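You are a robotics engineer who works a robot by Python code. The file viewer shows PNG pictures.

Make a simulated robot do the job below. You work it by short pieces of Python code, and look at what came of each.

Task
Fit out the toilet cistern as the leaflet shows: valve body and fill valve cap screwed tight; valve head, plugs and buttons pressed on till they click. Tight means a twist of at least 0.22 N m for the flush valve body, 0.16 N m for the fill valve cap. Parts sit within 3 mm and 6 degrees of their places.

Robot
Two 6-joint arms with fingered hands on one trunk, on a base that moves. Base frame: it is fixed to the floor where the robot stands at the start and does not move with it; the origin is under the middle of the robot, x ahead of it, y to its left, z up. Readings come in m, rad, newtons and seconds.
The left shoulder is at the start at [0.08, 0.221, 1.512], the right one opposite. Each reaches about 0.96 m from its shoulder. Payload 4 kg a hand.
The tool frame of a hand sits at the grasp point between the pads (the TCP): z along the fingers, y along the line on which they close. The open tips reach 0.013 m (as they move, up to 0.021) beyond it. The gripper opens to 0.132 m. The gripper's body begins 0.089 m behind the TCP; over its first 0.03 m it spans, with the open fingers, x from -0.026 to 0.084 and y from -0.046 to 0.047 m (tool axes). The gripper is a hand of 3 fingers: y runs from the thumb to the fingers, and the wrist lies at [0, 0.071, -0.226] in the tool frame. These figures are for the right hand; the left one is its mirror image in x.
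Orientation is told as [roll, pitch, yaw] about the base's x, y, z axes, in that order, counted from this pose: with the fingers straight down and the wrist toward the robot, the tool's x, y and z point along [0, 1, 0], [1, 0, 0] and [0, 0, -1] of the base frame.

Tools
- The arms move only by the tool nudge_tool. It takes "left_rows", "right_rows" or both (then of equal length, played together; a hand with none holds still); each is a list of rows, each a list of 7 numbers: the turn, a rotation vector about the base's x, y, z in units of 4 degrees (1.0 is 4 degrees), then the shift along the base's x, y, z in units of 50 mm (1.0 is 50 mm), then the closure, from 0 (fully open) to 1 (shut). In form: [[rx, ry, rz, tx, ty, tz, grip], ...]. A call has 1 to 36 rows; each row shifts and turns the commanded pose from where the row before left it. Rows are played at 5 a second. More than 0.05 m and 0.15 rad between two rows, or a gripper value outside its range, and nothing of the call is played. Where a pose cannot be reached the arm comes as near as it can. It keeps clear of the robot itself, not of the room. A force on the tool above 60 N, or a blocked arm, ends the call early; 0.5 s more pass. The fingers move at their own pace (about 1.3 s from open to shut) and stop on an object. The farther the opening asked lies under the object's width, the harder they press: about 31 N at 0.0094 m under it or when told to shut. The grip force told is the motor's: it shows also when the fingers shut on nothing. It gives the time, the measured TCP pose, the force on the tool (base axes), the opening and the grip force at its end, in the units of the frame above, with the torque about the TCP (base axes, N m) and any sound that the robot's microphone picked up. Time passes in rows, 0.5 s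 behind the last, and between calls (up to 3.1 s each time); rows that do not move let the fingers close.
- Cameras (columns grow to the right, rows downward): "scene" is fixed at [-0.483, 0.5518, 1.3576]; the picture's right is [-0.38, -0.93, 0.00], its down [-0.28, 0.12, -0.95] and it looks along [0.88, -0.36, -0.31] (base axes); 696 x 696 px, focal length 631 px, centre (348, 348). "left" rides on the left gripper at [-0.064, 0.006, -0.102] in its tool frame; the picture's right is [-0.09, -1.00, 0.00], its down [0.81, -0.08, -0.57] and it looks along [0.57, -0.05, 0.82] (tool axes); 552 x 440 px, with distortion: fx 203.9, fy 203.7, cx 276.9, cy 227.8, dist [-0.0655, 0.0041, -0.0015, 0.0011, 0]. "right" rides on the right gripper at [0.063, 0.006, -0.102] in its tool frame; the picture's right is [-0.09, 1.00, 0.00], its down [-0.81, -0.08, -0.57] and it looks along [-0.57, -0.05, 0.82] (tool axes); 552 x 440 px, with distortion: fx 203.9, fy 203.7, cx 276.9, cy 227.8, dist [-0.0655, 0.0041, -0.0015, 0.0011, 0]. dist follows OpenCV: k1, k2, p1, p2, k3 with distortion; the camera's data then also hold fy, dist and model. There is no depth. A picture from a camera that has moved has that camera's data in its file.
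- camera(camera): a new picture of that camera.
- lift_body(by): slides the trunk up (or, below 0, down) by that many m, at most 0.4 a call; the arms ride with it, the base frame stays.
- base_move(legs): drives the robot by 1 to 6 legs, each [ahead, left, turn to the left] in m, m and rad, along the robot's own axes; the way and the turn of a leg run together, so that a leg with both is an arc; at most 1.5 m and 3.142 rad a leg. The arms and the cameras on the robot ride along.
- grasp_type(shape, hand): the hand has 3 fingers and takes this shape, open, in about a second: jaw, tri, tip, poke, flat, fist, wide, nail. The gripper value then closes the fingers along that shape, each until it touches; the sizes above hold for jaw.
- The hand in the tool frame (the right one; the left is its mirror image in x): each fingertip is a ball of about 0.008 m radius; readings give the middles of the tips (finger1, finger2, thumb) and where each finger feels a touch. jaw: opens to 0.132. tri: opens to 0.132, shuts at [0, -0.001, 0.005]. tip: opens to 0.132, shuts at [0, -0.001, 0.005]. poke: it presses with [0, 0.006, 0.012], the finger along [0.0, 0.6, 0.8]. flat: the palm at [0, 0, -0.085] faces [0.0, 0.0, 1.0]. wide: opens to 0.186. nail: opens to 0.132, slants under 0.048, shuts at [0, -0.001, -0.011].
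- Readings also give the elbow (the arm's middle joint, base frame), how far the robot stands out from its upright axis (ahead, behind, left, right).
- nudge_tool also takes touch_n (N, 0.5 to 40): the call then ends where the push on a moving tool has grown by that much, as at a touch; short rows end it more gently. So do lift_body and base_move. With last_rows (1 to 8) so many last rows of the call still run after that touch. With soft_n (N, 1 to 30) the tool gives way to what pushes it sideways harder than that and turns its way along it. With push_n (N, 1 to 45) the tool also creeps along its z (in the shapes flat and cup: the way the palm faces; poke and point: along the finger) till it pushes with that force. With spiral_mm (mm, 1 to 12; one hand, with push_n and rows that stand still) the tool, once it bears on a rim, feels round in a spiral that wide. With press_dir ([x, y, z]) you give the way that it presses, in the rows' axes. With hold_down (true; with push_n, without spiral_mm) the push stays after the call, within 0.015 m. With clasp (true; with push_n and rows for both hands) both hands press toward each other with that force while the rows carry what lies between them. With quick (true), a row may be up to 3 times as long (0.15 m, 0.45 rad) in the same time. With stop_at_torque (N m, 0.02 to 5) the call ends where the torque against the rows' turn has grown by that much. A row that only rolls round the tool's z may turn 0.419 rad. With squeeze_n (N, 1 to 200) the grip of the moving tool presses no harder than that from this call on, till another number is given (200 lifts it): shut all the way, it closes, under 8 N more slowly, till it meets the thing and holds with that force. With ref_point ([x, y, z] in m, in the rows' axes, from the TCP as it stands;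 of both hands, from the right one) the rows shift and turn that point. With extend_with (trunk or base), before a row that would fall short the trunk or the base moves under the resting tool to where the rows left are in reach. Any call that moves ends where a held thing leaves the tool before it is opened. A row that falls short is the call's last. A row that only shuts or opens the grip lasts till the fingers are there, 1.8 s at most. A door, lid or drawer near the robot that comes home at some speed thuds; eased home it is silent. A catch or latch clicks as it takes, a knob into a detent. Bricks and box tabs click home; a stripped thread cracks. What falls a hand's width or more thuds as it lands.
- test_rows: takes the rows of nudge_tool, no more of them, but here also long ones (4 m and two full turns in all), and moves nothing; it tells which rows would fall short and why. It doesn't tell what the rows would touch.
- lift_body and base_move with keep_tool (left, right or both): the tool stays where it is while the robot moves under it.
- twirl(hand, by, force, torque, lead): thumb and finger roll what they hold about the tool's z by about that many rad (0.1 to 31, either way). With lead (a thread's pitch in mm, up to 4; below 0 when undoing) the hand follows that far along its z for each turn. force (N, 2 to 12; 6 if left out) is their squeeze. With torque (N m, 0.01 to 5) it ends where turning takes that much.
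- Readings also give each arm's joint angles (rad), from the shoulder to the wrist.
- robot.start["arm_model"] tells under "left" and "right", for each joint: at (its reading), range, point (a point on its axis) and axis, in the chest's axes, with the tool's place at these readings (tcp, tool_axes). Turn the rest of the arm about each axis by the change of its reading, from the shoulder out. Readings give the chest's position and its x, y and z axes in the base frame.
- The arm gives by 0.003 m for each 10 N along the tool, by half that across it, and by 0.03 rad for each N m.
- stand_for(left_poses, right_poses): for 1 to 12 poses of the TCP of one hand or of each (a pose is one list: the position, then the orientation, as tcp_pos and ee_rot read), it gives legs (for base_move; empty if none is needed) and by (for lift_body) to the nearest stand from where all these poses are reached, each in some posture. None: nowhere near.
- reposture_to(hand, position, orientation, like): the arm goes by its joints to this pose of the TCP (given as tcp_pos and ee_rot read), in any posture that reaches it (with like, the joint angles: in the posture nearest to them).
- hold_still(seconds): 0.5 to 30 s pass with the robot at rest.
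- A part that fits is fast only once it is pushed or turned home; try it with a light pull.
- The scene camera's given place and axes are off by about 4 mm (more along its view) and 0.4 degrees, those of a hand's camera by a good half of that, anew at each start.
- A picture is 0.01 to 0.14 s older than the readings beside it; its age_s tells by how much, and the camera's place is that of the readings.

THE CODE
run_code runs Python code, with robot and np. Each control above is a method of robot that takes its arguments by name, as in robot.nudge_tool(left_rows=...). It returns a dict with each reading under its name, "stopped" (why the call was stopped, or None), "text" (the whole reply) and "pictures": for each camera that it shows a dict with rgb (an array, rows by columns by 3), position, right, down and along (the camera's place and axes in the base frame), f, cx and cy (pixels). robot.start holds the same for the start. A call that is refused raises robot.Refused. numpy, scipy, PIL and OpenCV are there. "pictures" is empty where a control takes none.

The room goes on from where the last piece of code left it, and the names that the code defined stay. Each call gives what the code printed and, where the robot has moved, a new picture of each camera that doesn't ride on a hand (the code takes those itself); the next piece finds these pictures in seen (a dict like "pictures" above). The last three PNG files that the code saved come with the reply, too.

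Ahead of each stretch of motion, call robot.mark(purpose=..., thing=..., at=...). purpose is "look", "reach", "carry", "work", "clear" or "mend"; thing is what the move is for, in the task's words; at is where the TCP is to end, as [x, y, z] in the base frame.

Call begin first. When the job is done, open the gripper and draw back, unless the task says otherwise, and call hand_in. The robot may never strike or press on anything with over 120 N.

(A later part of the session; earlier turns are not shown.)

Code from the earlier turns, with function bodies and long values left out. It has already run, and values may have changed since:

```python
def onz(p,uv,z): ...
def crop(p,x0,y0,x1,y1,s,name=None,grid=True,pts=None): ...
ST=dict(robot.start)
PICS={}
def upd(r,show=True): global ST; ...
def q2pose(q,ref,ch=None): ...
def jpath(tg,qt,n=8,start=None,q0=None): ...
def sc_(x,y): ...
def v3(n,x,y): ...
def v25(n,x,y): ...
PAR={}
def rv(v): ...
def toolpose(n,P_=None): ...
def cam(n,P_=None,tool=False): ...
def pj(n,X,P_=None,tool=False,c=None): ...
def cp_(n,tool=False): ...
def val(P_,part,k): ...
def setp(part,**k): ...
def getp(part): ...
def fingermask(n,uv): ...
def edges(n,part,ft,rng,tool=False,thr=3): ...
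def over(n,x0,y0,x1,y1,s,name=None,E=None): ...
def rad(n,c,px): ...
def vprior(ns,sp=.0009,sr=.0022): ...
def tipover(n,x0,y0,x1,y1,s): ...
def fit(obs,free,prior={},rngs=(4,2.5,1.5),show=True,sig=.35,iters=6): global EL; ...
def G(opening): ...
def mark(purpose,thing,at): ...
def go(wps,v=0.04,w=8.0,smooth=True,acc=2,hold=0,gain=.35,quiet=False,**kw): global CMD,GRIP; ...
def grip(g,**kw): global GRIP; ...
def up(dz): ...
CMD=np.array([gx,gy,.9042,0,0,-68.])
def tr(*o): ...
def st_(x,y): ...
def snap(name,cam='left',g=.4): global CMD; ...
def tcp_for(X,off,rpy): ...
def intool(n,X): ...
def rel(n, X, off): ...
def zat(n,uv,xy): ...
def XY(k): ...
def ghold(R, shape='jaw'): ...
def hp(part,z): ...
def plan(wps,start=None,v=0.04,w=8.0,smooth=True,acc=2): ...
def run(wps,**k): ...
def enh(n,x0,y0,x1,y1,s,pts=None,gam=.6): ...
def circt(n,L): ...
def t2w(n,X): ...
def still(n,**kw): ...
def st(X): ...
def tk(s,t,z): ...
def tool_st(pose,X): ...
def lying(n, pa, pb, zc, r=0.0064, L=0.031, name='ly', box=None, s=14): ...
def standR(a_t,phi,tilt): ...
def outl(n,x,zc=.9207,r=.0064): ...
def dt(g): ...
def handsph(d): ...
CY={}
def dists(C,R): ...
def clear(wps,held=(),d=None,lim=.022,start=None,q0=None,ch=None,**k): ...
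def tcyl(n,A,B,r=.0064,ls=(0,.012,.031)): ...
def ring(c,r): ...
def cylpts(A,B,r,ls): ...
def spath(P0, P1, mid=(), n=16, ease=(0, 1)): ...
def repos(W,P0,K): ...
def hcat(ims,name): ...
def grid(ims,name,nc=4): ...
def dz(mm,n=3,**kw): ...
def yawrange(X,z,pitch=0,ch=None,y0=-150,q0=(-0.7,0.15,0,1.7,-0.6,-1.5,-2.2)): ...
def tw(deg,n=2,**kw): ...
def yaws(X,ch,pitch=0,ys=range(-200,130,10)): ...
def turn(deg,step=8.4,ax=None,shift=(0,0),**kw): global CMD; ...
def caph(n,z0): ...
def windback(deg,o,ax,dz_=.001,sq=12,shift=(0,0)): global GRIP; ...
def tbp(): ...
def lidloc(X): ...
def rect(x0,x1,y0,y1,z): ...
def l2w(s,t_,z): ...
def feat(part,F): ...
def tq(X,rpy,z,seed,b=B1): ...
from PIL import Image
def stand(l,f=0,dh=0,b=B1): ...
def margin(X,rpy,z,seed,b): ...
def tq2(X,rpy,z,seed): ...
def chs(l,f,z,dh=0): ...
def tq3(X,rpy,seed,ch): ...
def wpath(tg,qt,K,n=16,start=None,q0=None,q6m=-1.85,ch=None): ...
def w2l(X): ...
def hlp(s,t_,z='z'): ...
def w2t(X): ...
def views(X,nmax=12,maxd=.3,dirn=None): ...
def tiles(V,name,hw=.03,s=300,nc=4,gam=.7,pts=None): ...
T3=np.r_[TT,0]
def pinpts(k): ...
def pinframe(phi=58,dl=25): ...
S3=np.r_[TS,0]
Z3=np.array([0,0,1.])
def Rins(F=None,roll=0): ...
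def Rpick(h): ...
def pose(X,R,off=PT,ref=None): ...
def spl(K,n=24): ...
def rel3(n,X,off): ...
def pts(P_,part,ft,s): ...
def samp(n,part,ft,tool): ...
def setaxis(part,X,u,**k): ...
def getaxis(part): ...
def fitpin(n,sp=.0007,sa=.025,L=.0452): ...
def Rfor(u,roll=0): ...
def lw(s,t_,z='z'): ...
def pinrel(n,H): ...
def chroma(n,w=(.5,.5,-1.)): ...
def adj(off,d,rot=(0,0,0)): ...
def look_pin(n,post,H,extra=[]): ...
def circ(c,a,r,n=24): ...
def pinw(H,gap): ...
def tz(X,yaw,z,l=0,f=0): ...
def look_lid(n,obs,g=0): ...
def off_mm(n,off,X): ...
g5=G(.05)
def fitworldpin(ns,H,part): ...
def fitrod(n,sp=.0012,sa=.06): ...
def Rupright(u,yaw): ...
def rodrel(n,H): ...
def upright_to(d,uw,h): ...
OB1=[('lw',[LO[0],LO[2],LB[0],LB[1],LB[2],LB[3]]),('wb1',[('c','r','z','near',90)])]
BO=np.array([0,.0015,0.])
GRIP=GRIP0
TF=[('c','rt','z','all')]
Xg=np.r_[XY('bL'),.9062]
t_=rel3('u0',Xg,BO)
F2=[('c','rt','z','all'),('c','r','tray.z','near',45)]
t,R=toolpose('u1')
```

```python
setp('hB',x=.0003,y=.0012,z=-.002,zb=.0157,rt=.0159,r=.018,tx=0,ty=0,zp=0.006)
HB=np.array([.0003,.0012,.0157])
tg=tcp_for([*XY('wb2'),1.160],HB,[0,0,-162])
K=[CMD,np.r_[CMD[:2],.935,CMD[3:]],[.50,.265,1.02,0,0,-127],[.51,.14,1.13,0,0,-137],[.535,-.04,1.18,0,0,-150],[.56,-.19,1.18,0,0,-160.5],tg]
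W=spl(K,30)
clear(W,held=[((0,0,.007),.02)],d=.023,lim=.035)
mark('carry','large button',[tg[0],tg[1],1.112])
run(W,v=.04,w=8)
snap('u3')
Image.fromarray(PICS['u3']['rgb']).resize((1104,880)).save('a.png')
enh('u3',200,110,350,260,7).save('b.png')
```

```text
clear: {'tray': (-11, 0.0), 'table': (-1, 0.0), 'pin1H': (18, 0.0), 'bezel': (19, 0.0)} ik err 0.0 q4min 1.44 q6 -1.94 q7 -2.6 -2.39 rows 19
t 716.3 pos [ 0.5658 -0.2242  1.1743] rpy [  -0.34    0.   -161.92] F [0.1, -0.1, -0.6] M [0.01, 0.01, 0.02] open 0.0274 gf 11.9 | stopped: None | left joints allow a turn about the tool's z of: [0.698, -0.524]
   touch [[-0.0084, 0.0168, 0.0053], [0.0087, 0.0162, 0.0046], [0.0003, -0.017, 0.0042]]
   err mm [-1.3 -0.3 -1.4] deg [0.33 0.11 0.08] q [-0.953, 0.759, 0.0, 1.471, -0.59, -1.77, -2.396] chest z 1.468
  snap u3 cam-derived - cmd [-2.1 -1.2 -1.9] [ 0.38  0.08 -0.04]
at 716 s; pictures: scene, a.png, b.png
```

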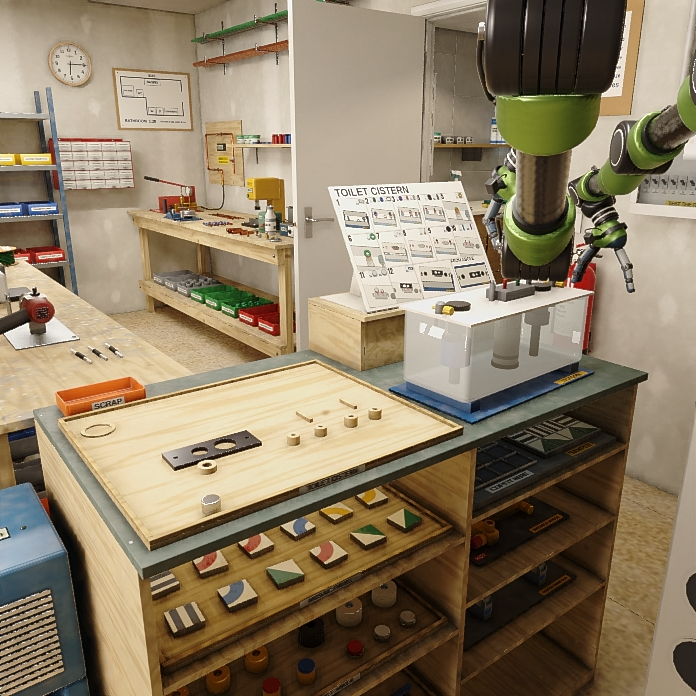

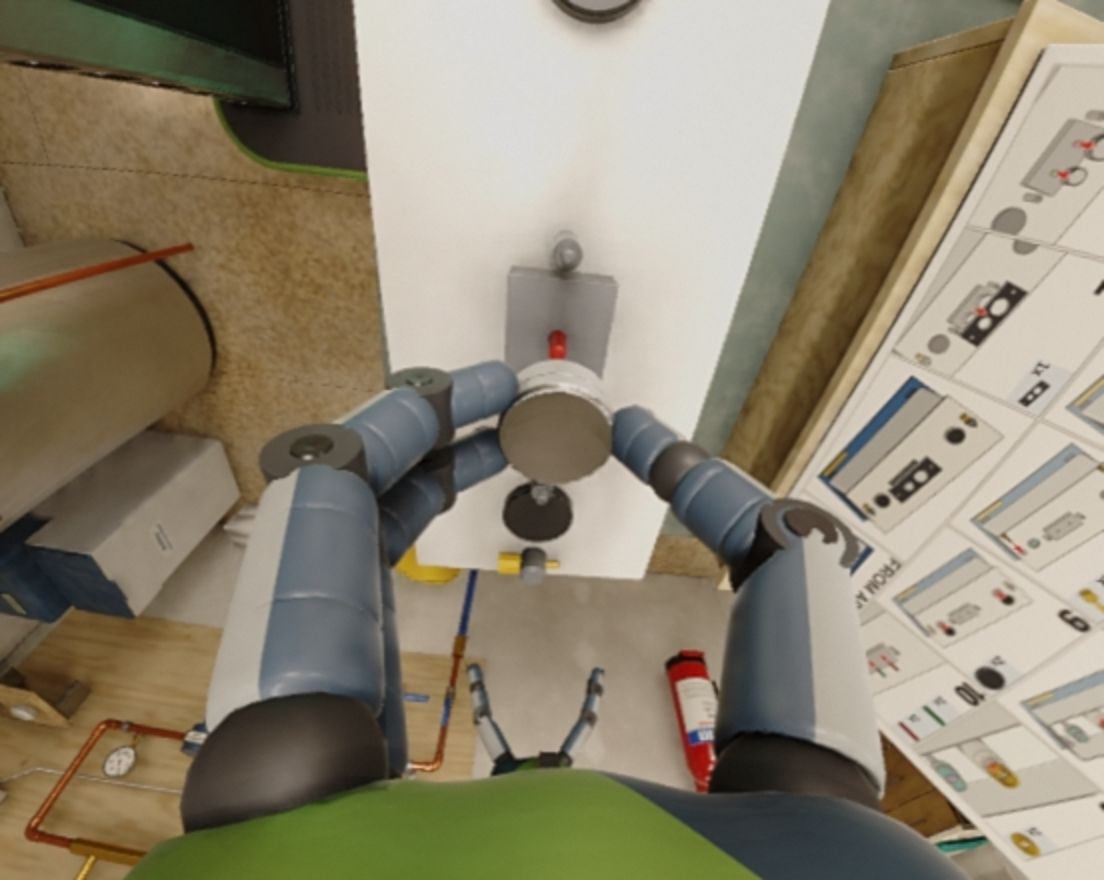

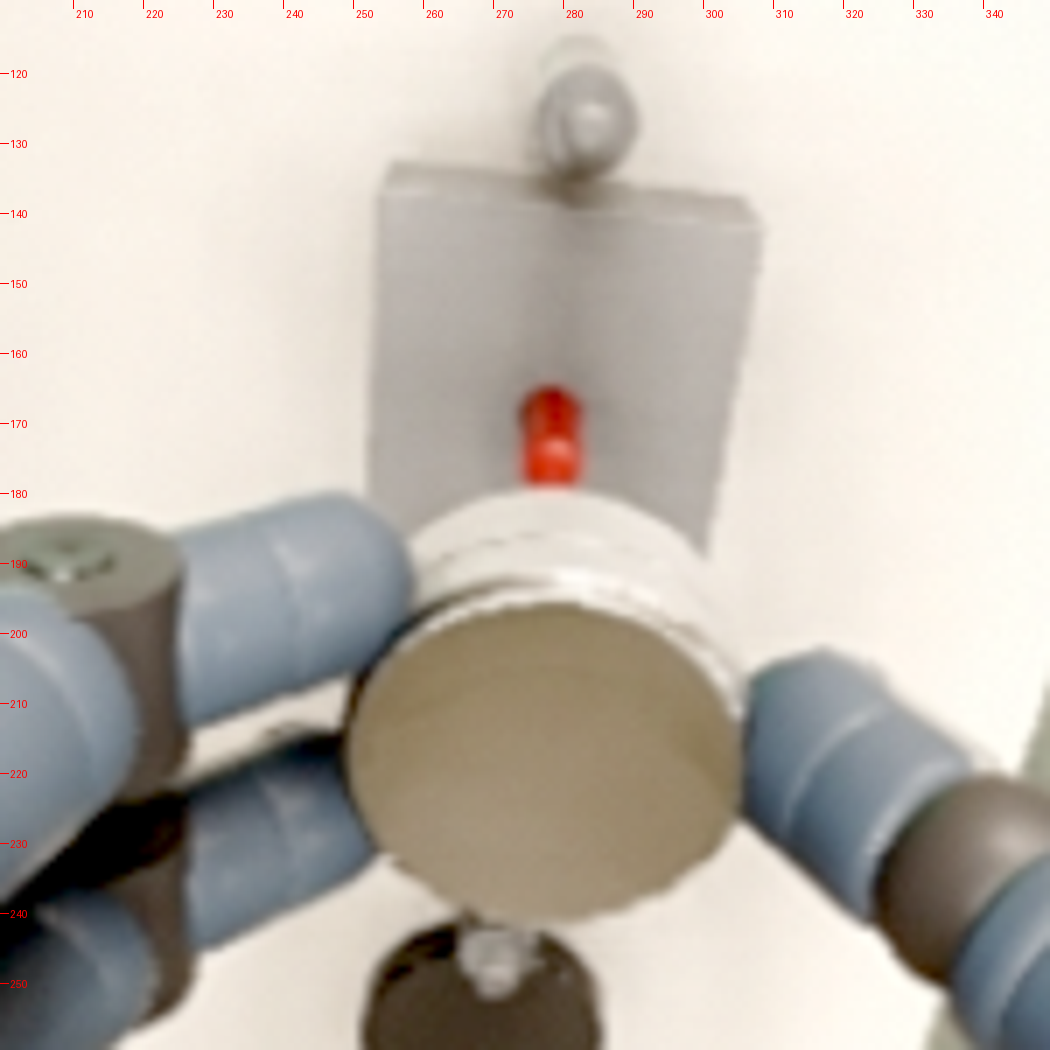

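```python
E=look_lid('u3',OB1[:1]+[('lw',[('s',('hl','-hw','z'),('hl','hw','z'))])])
E1=list(E)
HF=[('c','rt','z','all'),('c','r','zb','near',35)]
E,res=fit([('u3','hB',HF,True)],['hB.x','hB.y'],{},rngs=(2,1.5,1.2))
E2=list(E)
setp('rT',x=PAR['wb2.x'],y=PAR['wb2.y'],z=1.104,r=.0038,zc=1.103,za=1.087)
a=over('u3',230,115,330,250,7,E=E1+E2)
ims=[a]
for n in ['u3','r17','r19','r20']:
    c=pj(n,hp('rT','z')).astype(int);ims.append(enh(n,c[0]-15,c[1]-18,c[0]+15,c[1]+12,12,pts=pj(n,ring(hp('rT','z'),.0038)[::2])))
a.save('a.png');hcat(ims[1:],'b.png')
```

```text
snap u3 cam-derived - cmd [-1.3 -0.7 -1.2] [ 0.38  0.08 -0.04]
rms 0.37 n 93
  v.u3 0=0.0002(0.2) 1=0.0007(0.2) 2=-0.0003(0.3) 3=-0.0006(1.4) 4=0.0003(1.7) 5=0.0018(1.5)
rms 0.34 n 57
  hB x=0.0003(0.1) y=0.0006(0.1)
at 716 s; pictures: a.png, b.png
```

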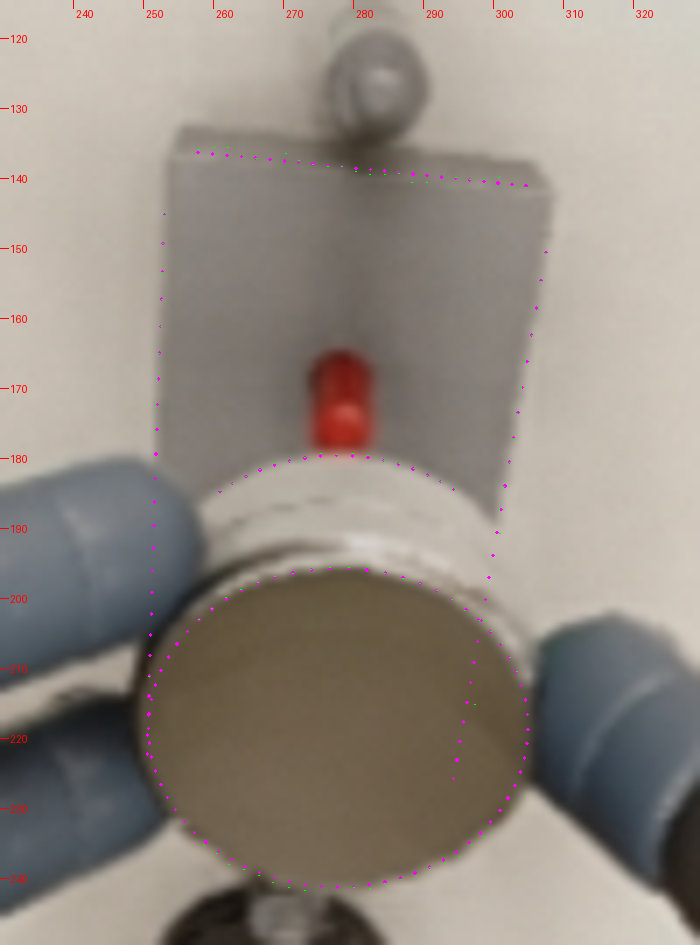

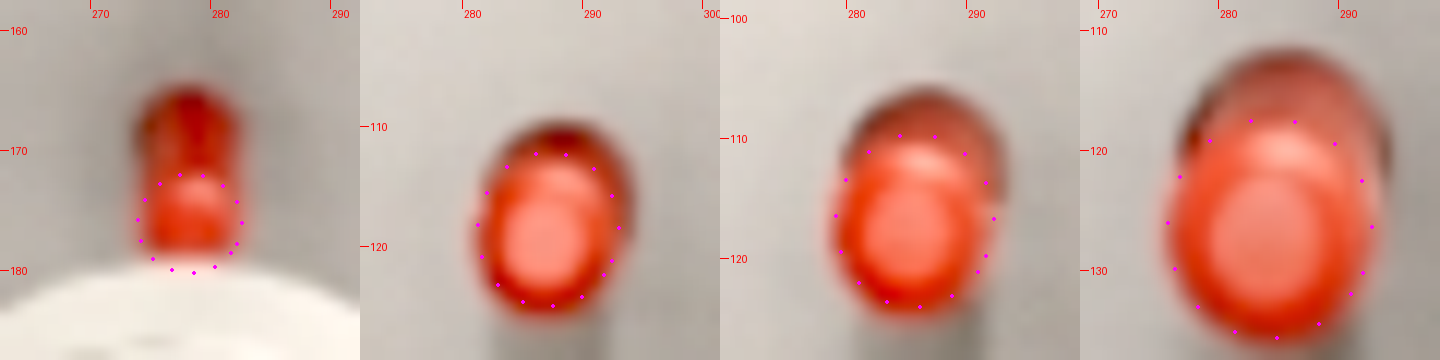

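```python
setp('rT',rt=.0023,z=1.1055,zc=1.103)
E,res=fit([(n,'rT',[('c','rt','z','all'),('c','r','zc','far',100)]) for n in ['r17','r19','r20']]+[('u3','rT',[('c','r','zc','near',100)])],['rT.x','rT.y','rT.rt','rT.z','rT.zc'],{'rT.z':(1.105,.002),'rT.zc':(1.103,.002)},rngs=(1.5,1.2))
print((hp('rT','z')-hp('wb2','z'))@np.array([S3,T3,Z3]).T*1e3)
ims=[]
for n in ['u3','r17','r19','r20']:
    c=pj(n,hp('rT','z')).astype(int);ims.append(over(n,c[0]-15,c[1]-18,c[0]+15,c[1]+12,12))
hcat(ims,'b.png')
HB=np.array([.0003,.0007,.0157])
off_mm('u3',HB,hp('rT','z'))
```

```text
rms 0.27 n 77
  rT x=0.5661(0.1) y=-0.2251(0.2) rt=0.0020(0.1) z=1.1043(1.3) zc=1.1031(1.0)
[ 0.4962 -0.1314 19.4217]
offset (right, ahead, up) mm [-0.9 -0.7 53.9]
at 716 s; pictures: b.png
```

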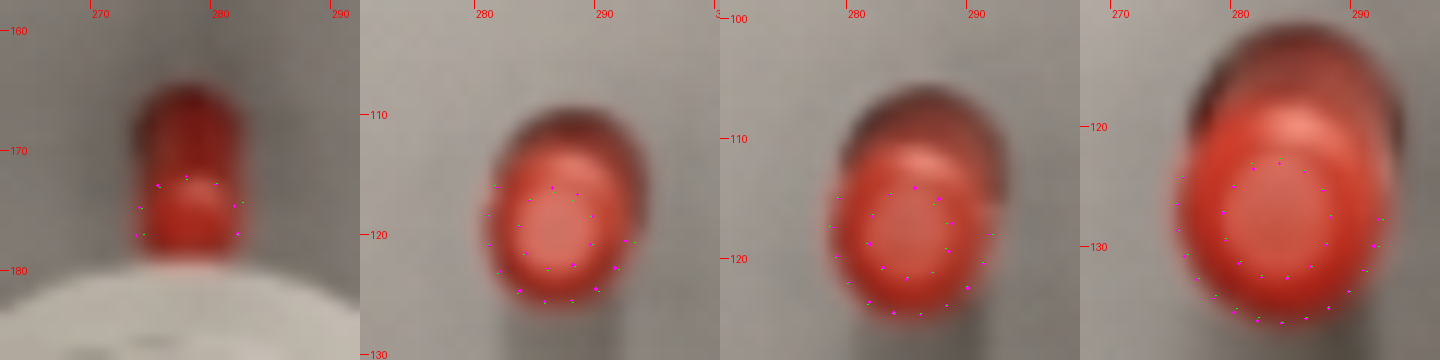

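```python
XR=np.r_[(np.array(XY('rT'))*.7+np.array(XY('wb2'))*.3),1.1043]
t_=rel3('u3',XR+[0,0,.004],HB)
go([t_],v=.02,gain=0)
E=look_lid('u4',OB1[:1]);E1=list(E)
E,res=fit([('u4','hB',HF,True)],['hB.x','hB.y'],{},rngs=(2,1.5,1.2))
over('u4',190,120,370,330,5,'a.png',E=E1+E)
off_mm('u4',[PAR['hB.x'],PAR['hB.y'],.0157],XR)
```

```text
t 717.7 pos [ 0.5681 -0.225   1.1253] rpy [  -0.34    0.   -161.92] F [-0.8, 0.1, 0.1] M [0.01, 0.0, 0.01] open 0.0274 gf 12.0 | stopped: None | left joints allow a turn about the tool's z of: [0.698, -0.698]
   touch [[-0.0076, 0.0157, 0.0045], [0.0088, 0.0171, 0.005], [0.001, -0.0171, 0.0044]]
   err mm [ 0.9 -0.2  0.3] deg [0.33 0.11 0.08] q [-0.953, 0.698, 0.0, 1.428, -0.579, -1.681, -2.337] chest z 1.468
  snap u4 cam-derived - cmd [-0.8  0.5  0.5] [0.29 0.08 0.07]
rms 0.41 n 98
  v.u4 0=0.0000(0.2) 1=0.0006(0.2) 2=0.0004(0.2) 3=-0.0018(1.6) 4=0.0006(1.6) 5=0.0014(1.4)
rms 0.31 n 59
  hB x=0.0003(0.1) y=0.0005(0.1)
offset (right, ahead, up) mm [-0.4  0.4  5.7]
at 718 s; pictures: scene, a.png
```

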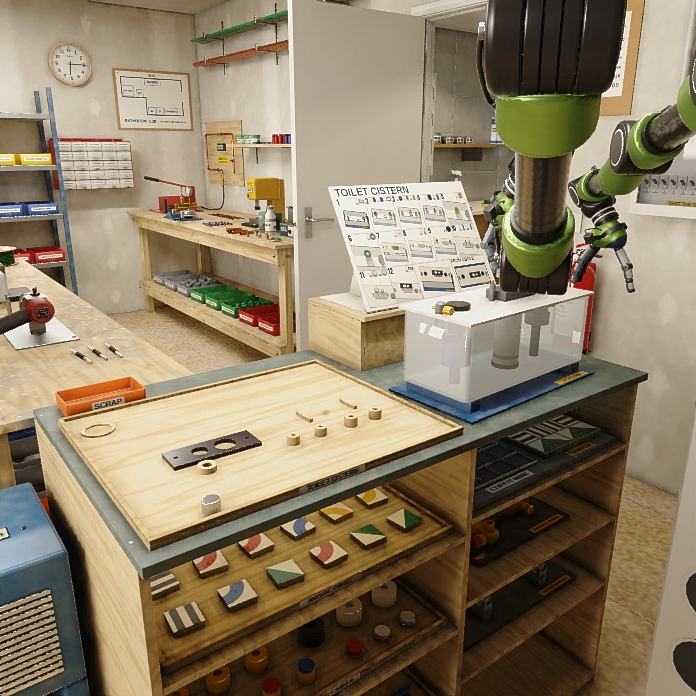

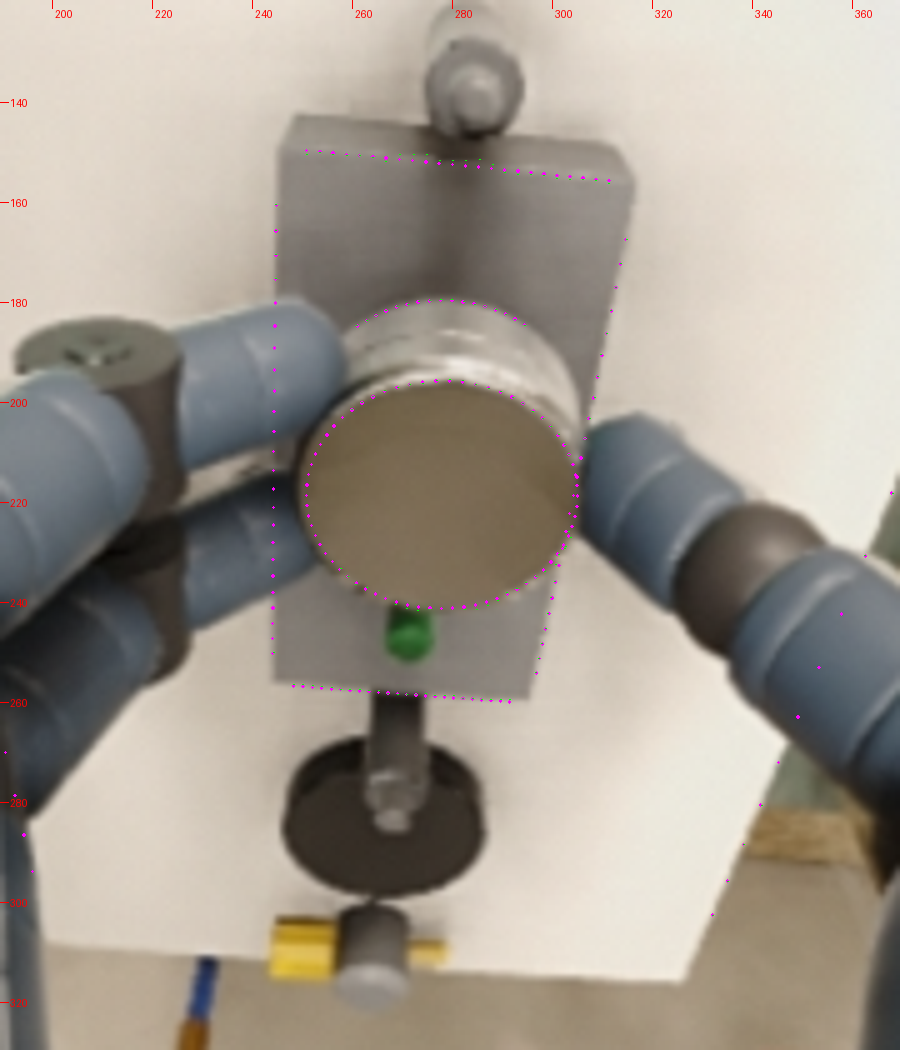

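```python
HB=np.array([.0003,.0005,.0157])
t_=rel3('u4',XR+[0,0,.003],HB)
t2=[t_[0],t_[1],t_[2]-.019]
mark('work','large button',t2)
r=go([t_,t2],v=.002,acc=0,gain=0,touch_n=3)
print(r.get('heard'))
E=look_lid('u5',OB1[:1]);E1=list(E)
E,res=fit([('u5','hB',HF,True)],['hB.x','hB.y','hB.z'],{},rngs=(2,1.5,1.2))
over('u5',190,120,370,330,5,'a.png',E=E1+E)
off_mm('u5',HB,XR)
```

```text
t 720.3 pos [ 0.5661 -0.225   1.1106] rpy [  -0.34    0.   -161.92] F [0.5, -0.1, -0.3] M [0.0, 0.02, 0.0] open 0.0277 gf 11.7 | stopped: stopped in row 10 (left hand): the force on the tool changed by as much as was asked; the commanded pose now lies on the row's line, as far along as the tool got | left joints allow a turn about the tool's z of: [0.698, -0.698] heard: snap stopped in row 10 (left hand): the force on the tool changed by as much as was asked; the commanded pose now lies on the row's line, as far along as the tool got
   touch [[-0.0074, 0.0154, 0.005], [0.009, 0.0169, 0.0045], [0.0009, -0.0173, 0.0041]]
snap
  snap u5 cam-derived - cmd [-0.6  0.3  0.8] [0.28 0.01 0.05]
rms 0.37 n 95
  v.u5 0=-0.0002(0.1) 1=0.0006(0.1) 2=0.0003(0.2) 3=-0.0021(1.6) 4=0.0002(1.6) 5=0.0012(1.4)
rms 0.32 n 63
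  hB x=0.0006(0.1) y=0.0006(0.1) z=-0.0021(0.2)
offset (right, ahead, up) mm [ 0.  -0.2 -8.6]
at 720 s; pictures: scene, a.png
```

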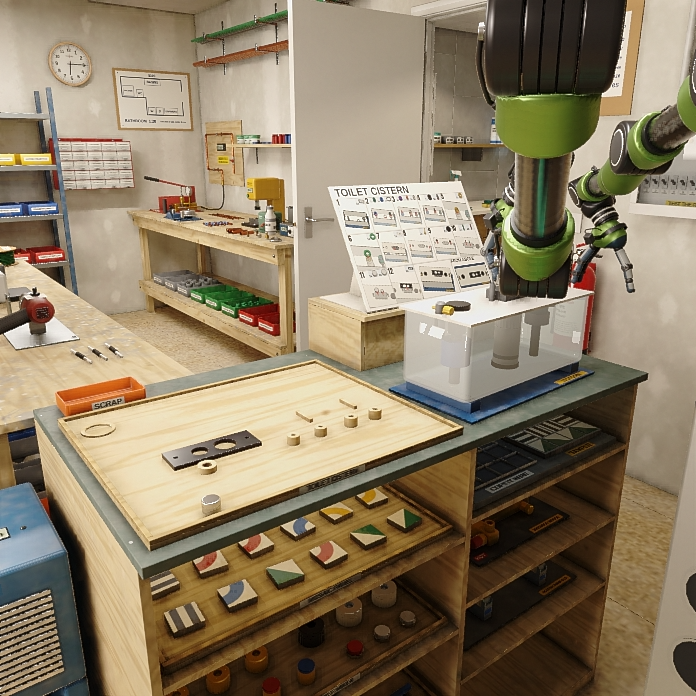

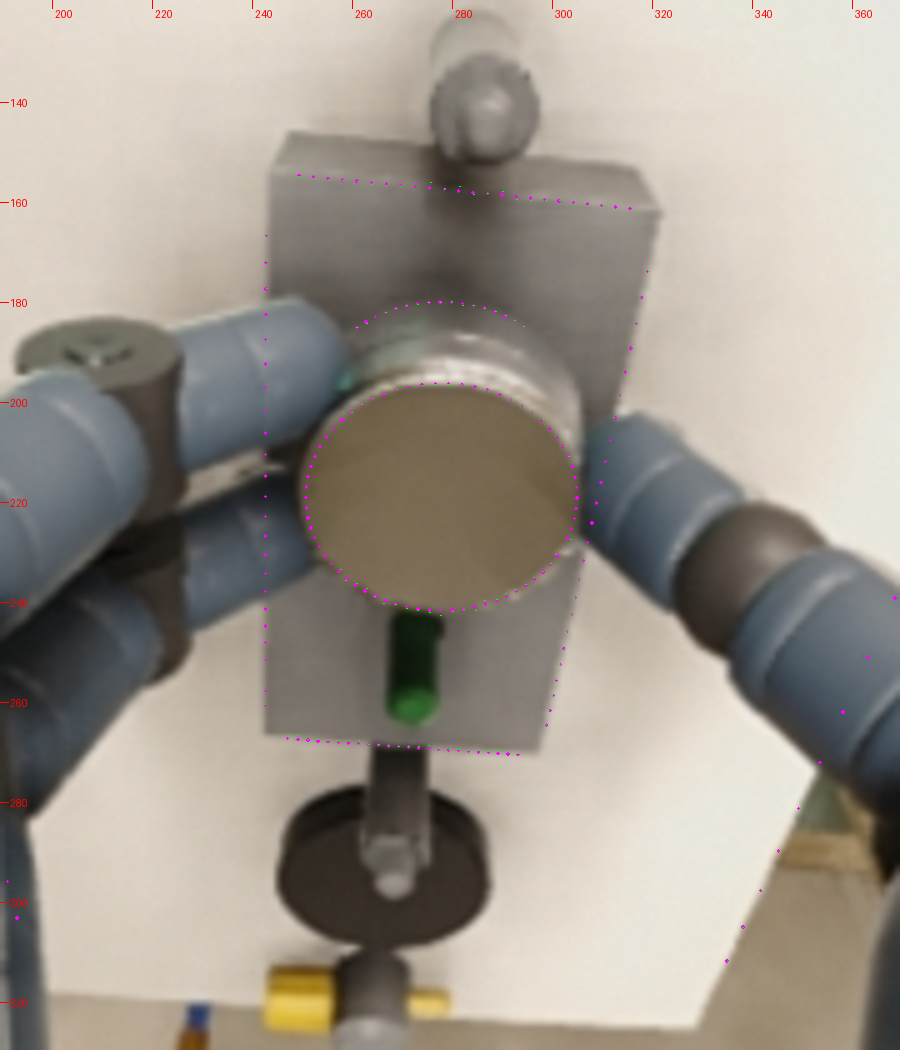

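```python
CY['btnLI']=[*XY('wb2'),.018,1.095,1.114];CY.pop('redI',None)
g7=G(.038)
tgS=tcp_for([*XY('bS'),.942],BO,[0,0,-64])
K=[np.r_[CMD,g5],np.r_[CMD[:2],1.135,CMD[3:],g5],[.555,-.17,1.165,0,0,-157,g5],[.49,.03,1.14,0,0,-136,g5],[.37,.27,1.06,0,0,-98,g7],[tgS[0]+.01,tgS[1]-.022,.98,0,0,-69,g7],tgS+[g7]]
W=spl(K,30)
GRIP0=GRIP;GRIP=g5
clear(W,lim=.03);GRIP=GRIP0
CYs=CY.pop('btnS');clear([list(tgS[:2])+[.9065,0,0,-64,g7]],start=tgS,d=.029,q0=[.6,.1,0,1.9,0,-1.5,-1.9]);CY['btnS']=CYs
```

```text
clear: {'btnLI': (7, 0.0), 'block': (13, 0.0), 'btnS': (25, 1.0), 'pegL': (28, 0.0)} ik err 0.0 q4min 1.4 q6 -1.99 q7 -2.45 -2.02 rows 24
  clear: {'tray': (3, 1.0), 'rimF': (5, 1.0), 'table': (13, 1.0)} ik err 0.0 q4min 1.83 q6 -1.63 q7 -2.02 -1.96 rows 3
at 720 s; pictures: none, as the robot has not moved
```

```python
K=[np.r_[CMD,g5],np.r_[CMD[:2],1.135,CMD[3:],g5],[.555,-.17,1.16,0,0,-158,g5],[.49,.03,1.135,0,0,-141,g5],[.37,.27,1.04,0,0,-104,g7],[tgS[0]+.01,tgS[1]-.022,.975,0,0,-70,g7],tgS+[g7]]
W=spl(K,30)
GRIP0=GRIP;GRIP=g5
clear(W,lim=.03);GRIP=GRIP0
mark('clear','large button',[CMD[0],CMD[1],1.14])
grip(g5)
snap('u6',g=0)
mark('reach','small button',tgS)
run(W,v=.04,w=8)
snap('u7');snap('u7s','scene')
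Image.fromarray(PICS['u7']['rgb']).resize((1104,880)).save('a.png')
hcat([enh('u6',190,120,370,330,4),crop(PICS['u7s'],470,265,570,315,9)],'b.png')
```

```text
clear: {'btnLI': (7, 0.0), 'block': (13, 0.0), 'btnS': (25, 1.0), 'pegL': (28, 0.0)} ik err 0.0 q4min 1.4 q6 -1.94 q7 -2.5 -2.02 rows 23
t 721.4 pos [ 0.5666 -0.2247  1.1121] rpy [  -0.34    0.   -161.92] F [-0.7, 0.0, 0.0] M [0.01, -0.01, 0.0] open 0.0513 gf 0.0 | stopped: None | left joints allow a turn about the tool's z of: [0.698, -0.698]
   tips [[-0.0117, 0.0329, 0.0046], [0.0123, 0.0345, 0.0045], [-0.0002, -0.0337, 0.0037]]
  snap u6 cam-derived - cmd [-0.7  1.3  0.1] [0.26 0.12 0.06]
t 727.3 pos [0.2797 0.4388 0.9427] rpy [ -0.17  -0.11 -64.  ] F [0.2, -0.3, -1.1] M [-0.02, -0.01, 0.01] open 0.0399 gf 0.1 | stopped: None | left joints allow a turn about the tool's z of: [0.873, -0.524]
   err mm [0.4 0.5 0.7] deg [-0.18  0.1   0.  ] q [0.503, -0.03, 0.0, 1.936, -0.658, -1.637, -2.023] chest z 1.4683
  snap u7 cam-derived - cmd [ 0.2  0.6 -0.9] [-0.17  0.18 -0.07]
at 727 s; pictures: scene, a.png, b.png
```

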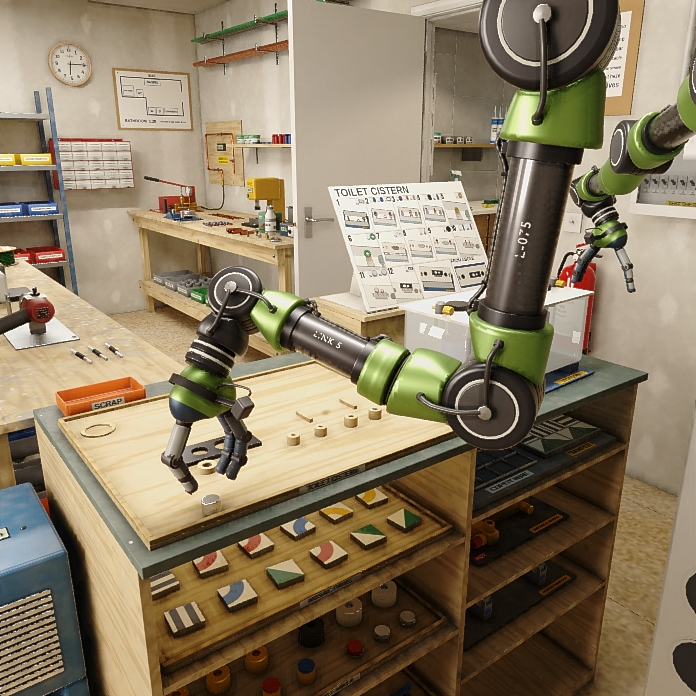

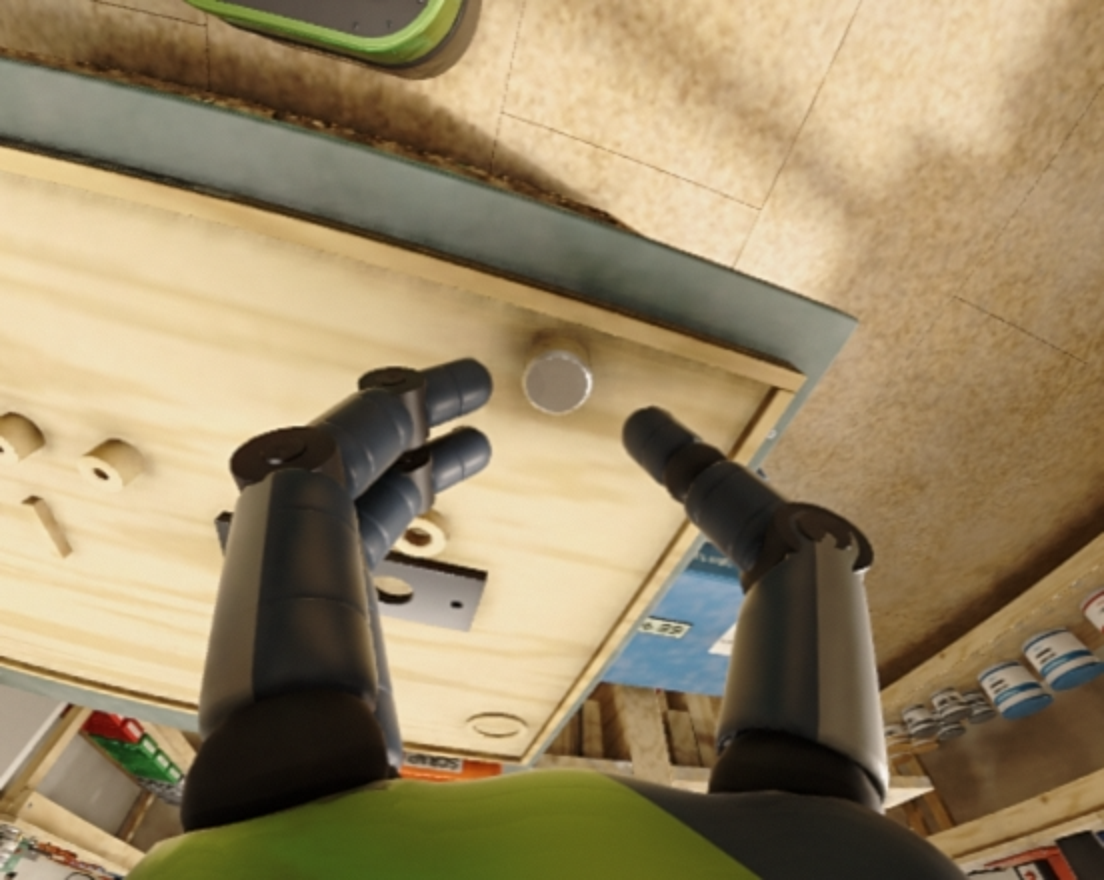

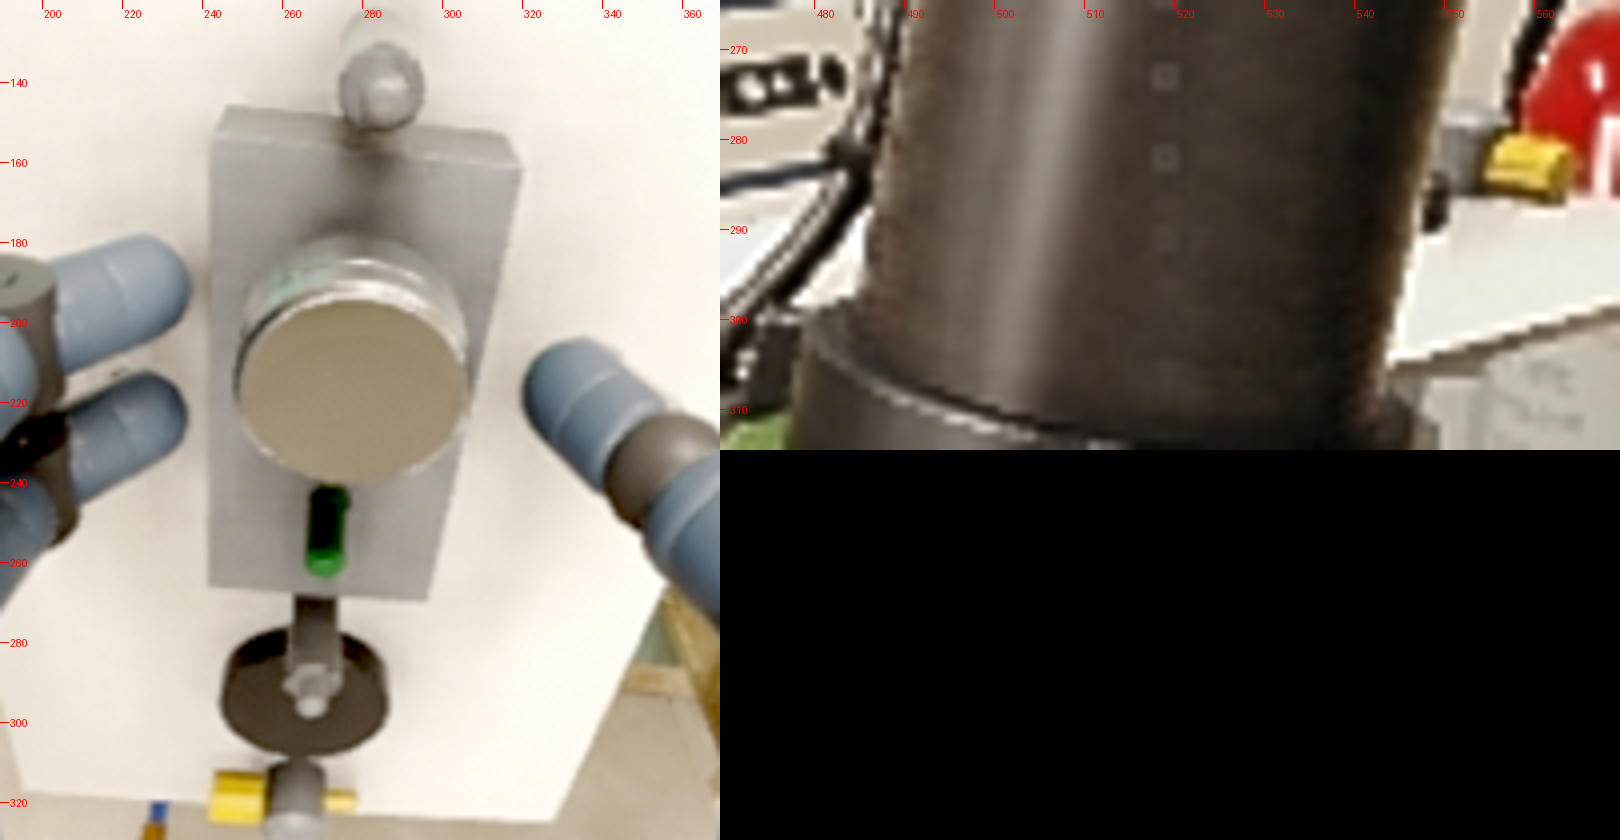

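```python
setp('bS',z=.9078,rt=.011,r=.013)
c=onz(cp_('u7'),(279,192.5),.9078);print(c);setp('bS',x=c[0],y=c[1])
E,res=fit([('u7','bS',TF)],['bS.x','bS.y','bS.rt'],vprior(['u7'],.0001,.0005),rngs=(1.5,1.2))
hcat([over('u7',245,155,315,225,10),enh('u7',245,155,315,225,10)],'a.png')
off_mm('u7',BO,hp('bS','z'))
```

```text
[0.2787 0.4386 0.9078]
rms 0.37 n 40
  bS x=0.2788(0.2) y=0.4377(0.2) rt=0.0109(0.1)
  v.u7 0=-0.0000(0.1) 1=0.0000(0.1) 2=-0.0000(0.1) 3=-0.0000(0.5) 4=-0.0000(0.5) 5=-0.0000(0.5)
offset (right, ahead, up) mm [ 0.8  1.1 33.7]
at 727 s; pictures: a.png
```

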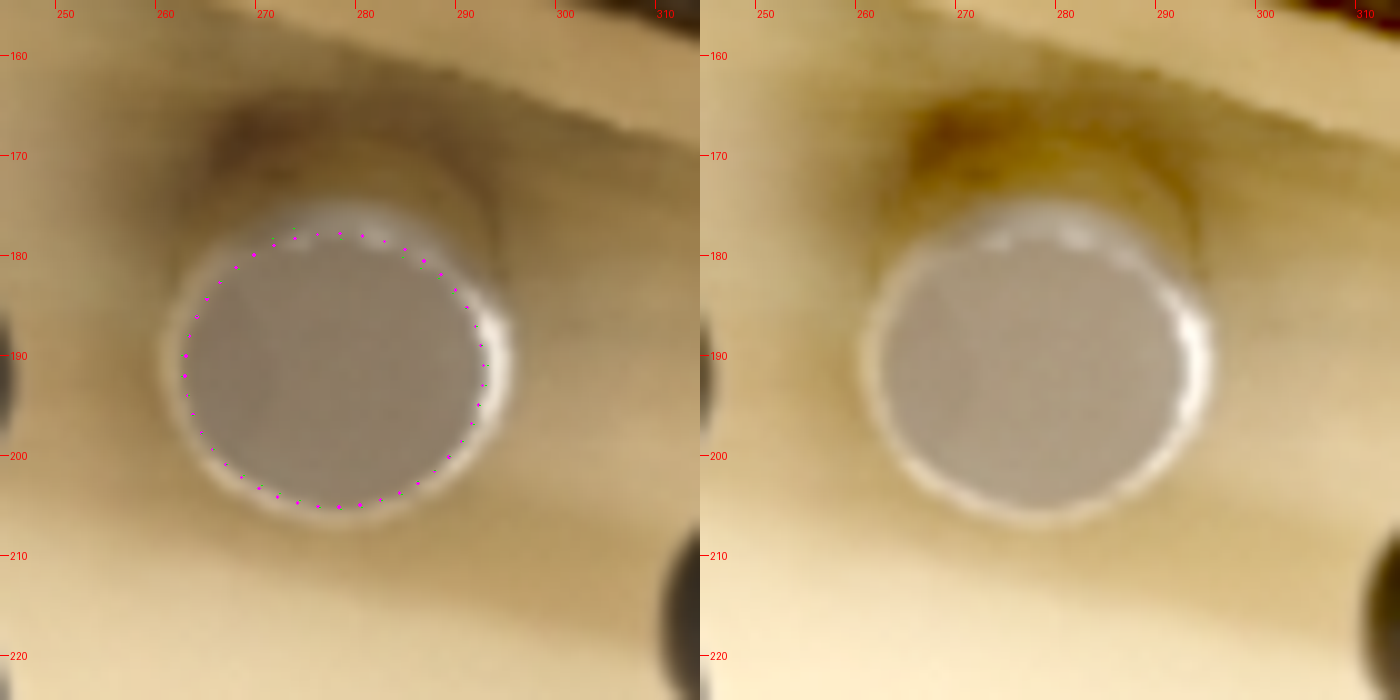

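```python
BO2=np.array([0,.0012,0])
Xg=np.r_[XY('bS'),.9064]
t_=rel3('u7',Xg,BO2);print(np.round(t_,4))
CY.pop('btnS')
mark('reach','small button',t_)
go([[t_[0],t_[1],.922],t_],v=.015,gain=0)
snap('u8',g=0)
E,res=fit([('u8','bS',TF)],['bS.x','bS.y','bS.rt'],vprior(['u8'],.0001,.0005),rngs=(2,1.5,1.2))
off_mm('u8',BO2,hp('bS','z'))
t,R=toolpose('u8');print('in tool',(R.T@(hp('bS','z')-t)*1e3).round(1))
hcat([over('u8',200,160,350,290,5),enh('u8',200,160,350,290,5)],'a.png')
```

```text
[0.2783 0.4387 0.9066]
t 728.7 pos [0.2777 0.4385 0.908 ] rpy [ -0.17  -0.11 -64.  ] F [0.2, -0.1, 0.7] M [-0.01, -0.01, 0.01] open 0.0399 gf 0.1 | stopped: None | left joints allow a turn about the tool's z of: [0.873, -0.698]
   err mm [-0.6 -0.2  1.4] deg [-0.18  0.1   0.  ] q [0.504, -0.047, 0.0, 1.854, -0.654, -1.557, -1.962] chest z 1.4683
  snap u8 cam-derived - cmd [ 0.8 -0.4  1.5] [-0.16  0.16 -0.22]
rms 0.44 n 45
  bS x=0.2785(0.2) y=0.4376(0.2) rt=0.0111(0.1)
  v.u8 0=0.0000(0.1) 1=-0.0000(0.1) 2=0.0000(0.1) 3=-0.0000(0.5) 4=0.0000(0.5) 5=0.0000(0.5)
offset (right, ahead, up) mm [ 0.5  0.7 -0.3]
in tool [-0.6  0.6 -0.3]
at 729 s; pictures: scene, a.png
```

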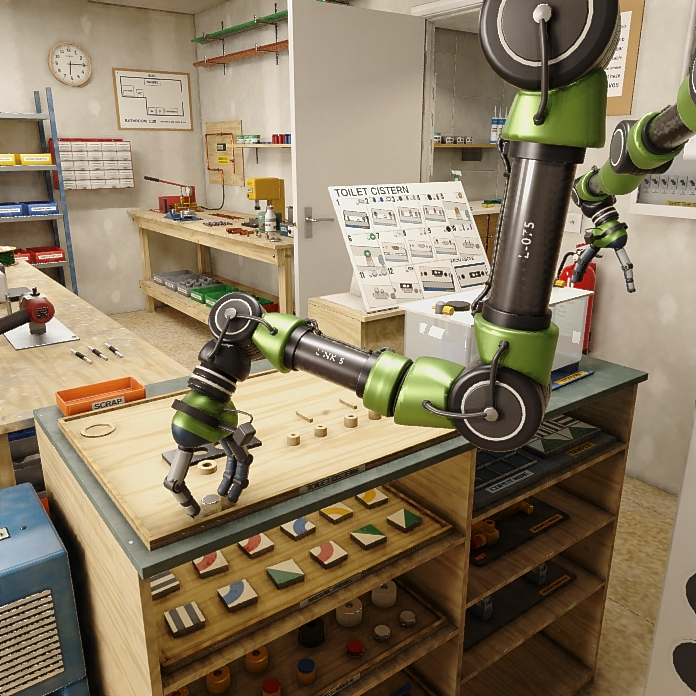

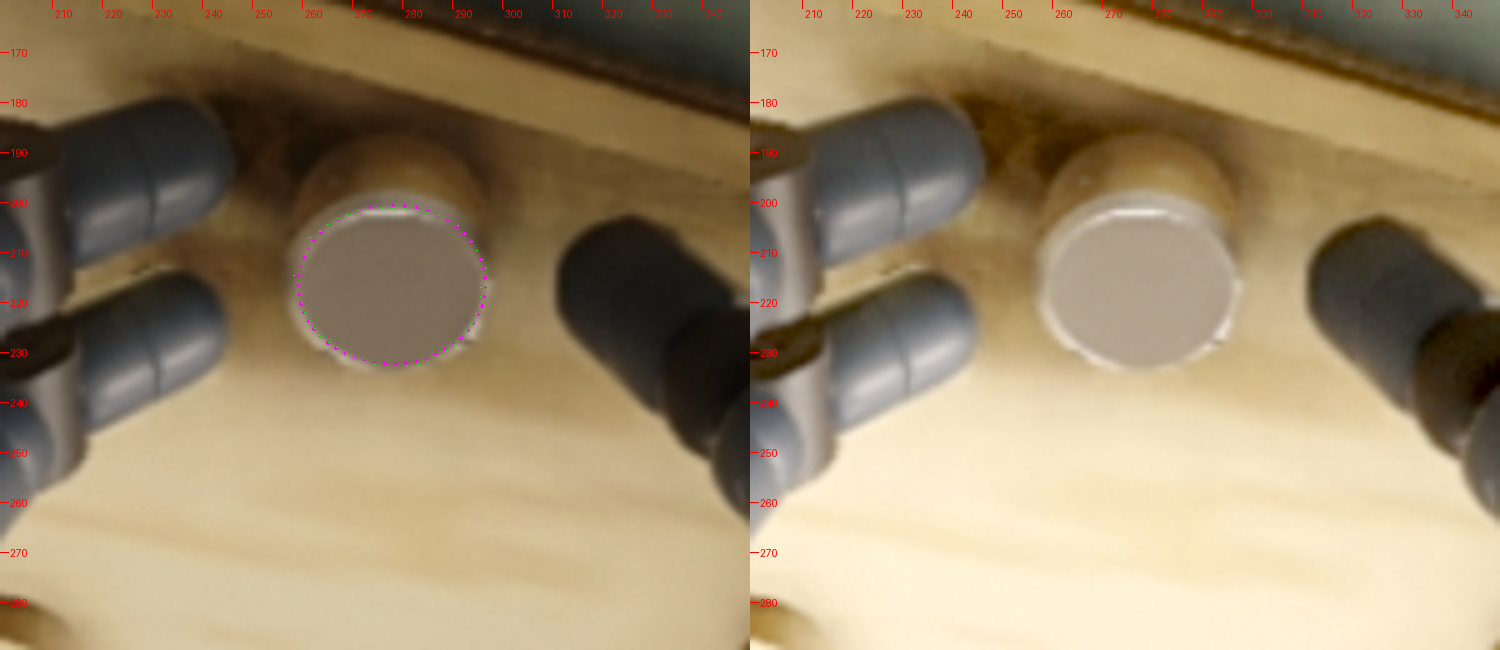

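```python
r=upd(robot.nudge_tool(left_rows=[[0,0,0,0,0,-.026,g7],[0,0,0,0,0,0,1]],squeeze_n=12));GRIP=1.;CMD[2]-=.0013
print(ST['left_fingertips'])
snap('u9',g=0)
E,res=fit([('u9','bS',TF)],['bS.x','bS.y','bS.rt'],vprior(['u9'],.0001,.0005),rngs=(2,1.5,1.2))
t,R=toolpose('u9');print('in tool',(R.T@(hp('bS','z')-t)*1e3).round(1))
hcat([over('u9',220,170,330,260,7),enh('u9',220,170,330,260,7)],'a.png')
```

```text
t 730.7 pos [0.2781 0.4374 0.9055] rpy [ -0.17  -0.11 -64.  ] F [-0.7, 0.5, 0.4] M [-0.01, -0.01, 0.01] open 0.0175 gf 7.8 | stopped: None | left joints allow a turn about the tool's z of: [0.873, -0.698]
   touch [[-0.0088, 0.013, 0.005], [0.0083, 0.015, 0.0046], [0.0016, -0.009, 0.0039]]
[[-0.0121, 0.0178, 0.0052], [0.0119, 0.0207, 0.005], [0.0005, -0.015, 0.0037]]
  snap u9 cam-derived - cmd [ 1.6 -0.2  1.7] [-0.12  0.11 -0.04]
rms 0.62 n 21
  bS x=0.2793(0.3) y=0.4371(0.2) rt=0.0112(0.2)
  v.u9 0=0.0000(0.1) 1=-0.0000(0.1) 2=-0.0000(0.1) 3=-0.0000(0.5) 4=0.0000(0.5) 5=0.0000(0.5)
in tool [-0.6  1.3 -1.5]
at 731 s; pictures: scene, a.png
```

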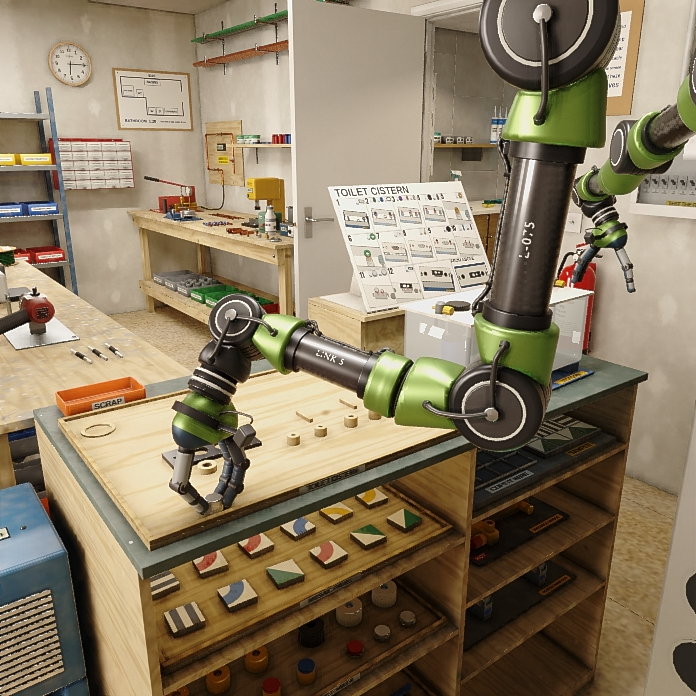

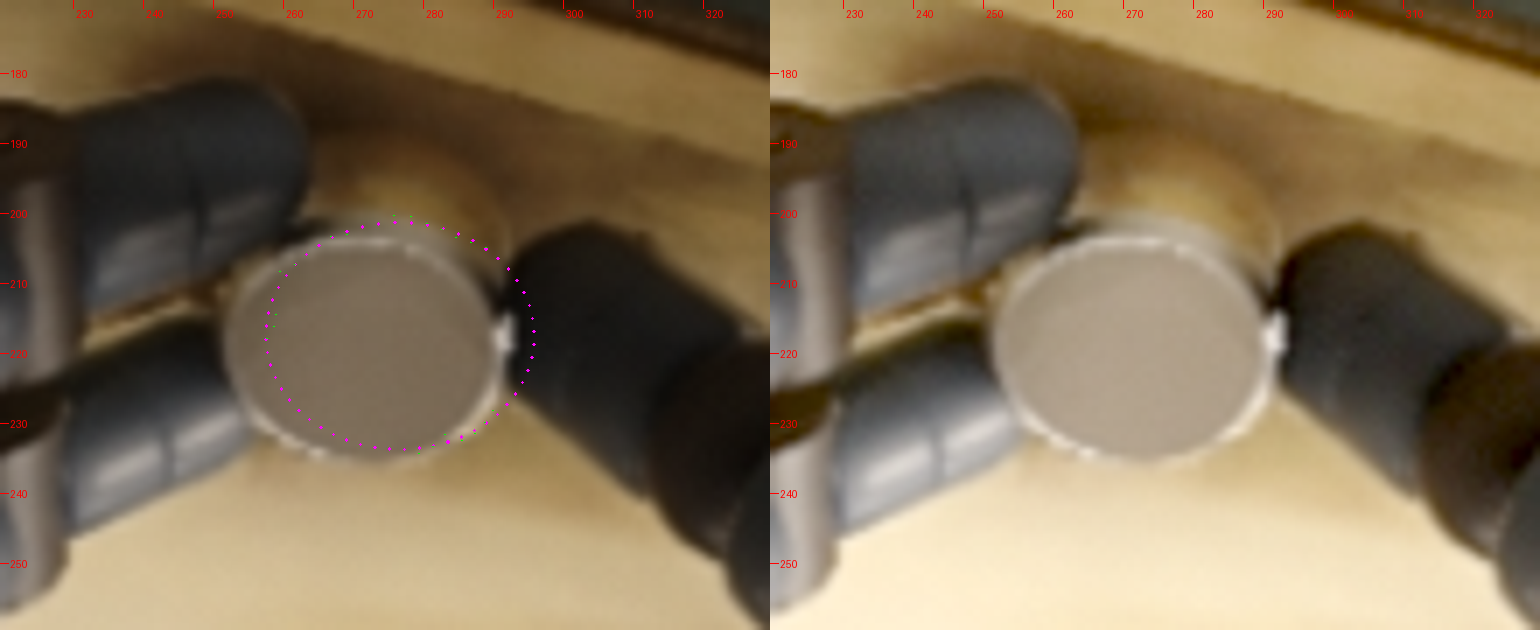

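```python
setp('hS',x=.0005,y=.0042,z=-.0015,zb=.0162,rt=.011,r=.013,tx=0,ty=0,zp=0.006)
E,res=fit([('u9','hS',HF,True)],['hS.x','hS.y','hS.rt'],{},rngs=(2,1.5,1.2))
over('u9',220,170,330,260,9,'a.png')
setp('gT',x=PAR['wb1.x'],y=PAR['wb1.y'],z=1.1043,r=.0038,zc=1.1028,za=1.087,rt=.0021)
ims=[]
for n in ['u4','u5','u6']:
    c=pj(n,hp('gT','z')).astype(int);ims.append(enh(n,c[0]-15,c[1]-22,c[0]+15,c[1]+10,14,pts=pj(n,np.vstack([ring(hp('gT','zc'),.0038)[::2],ring(hp('wb1','z'),.0043)[::2]]))))
hcat(ims,'b.png')
```

```text
rms 0.33 n 33
  hS x=0.0007(0.1) y=0.0043(0.2) rt=0.0112(0.1)
at 731 s; pictures: a.png, b.png
```

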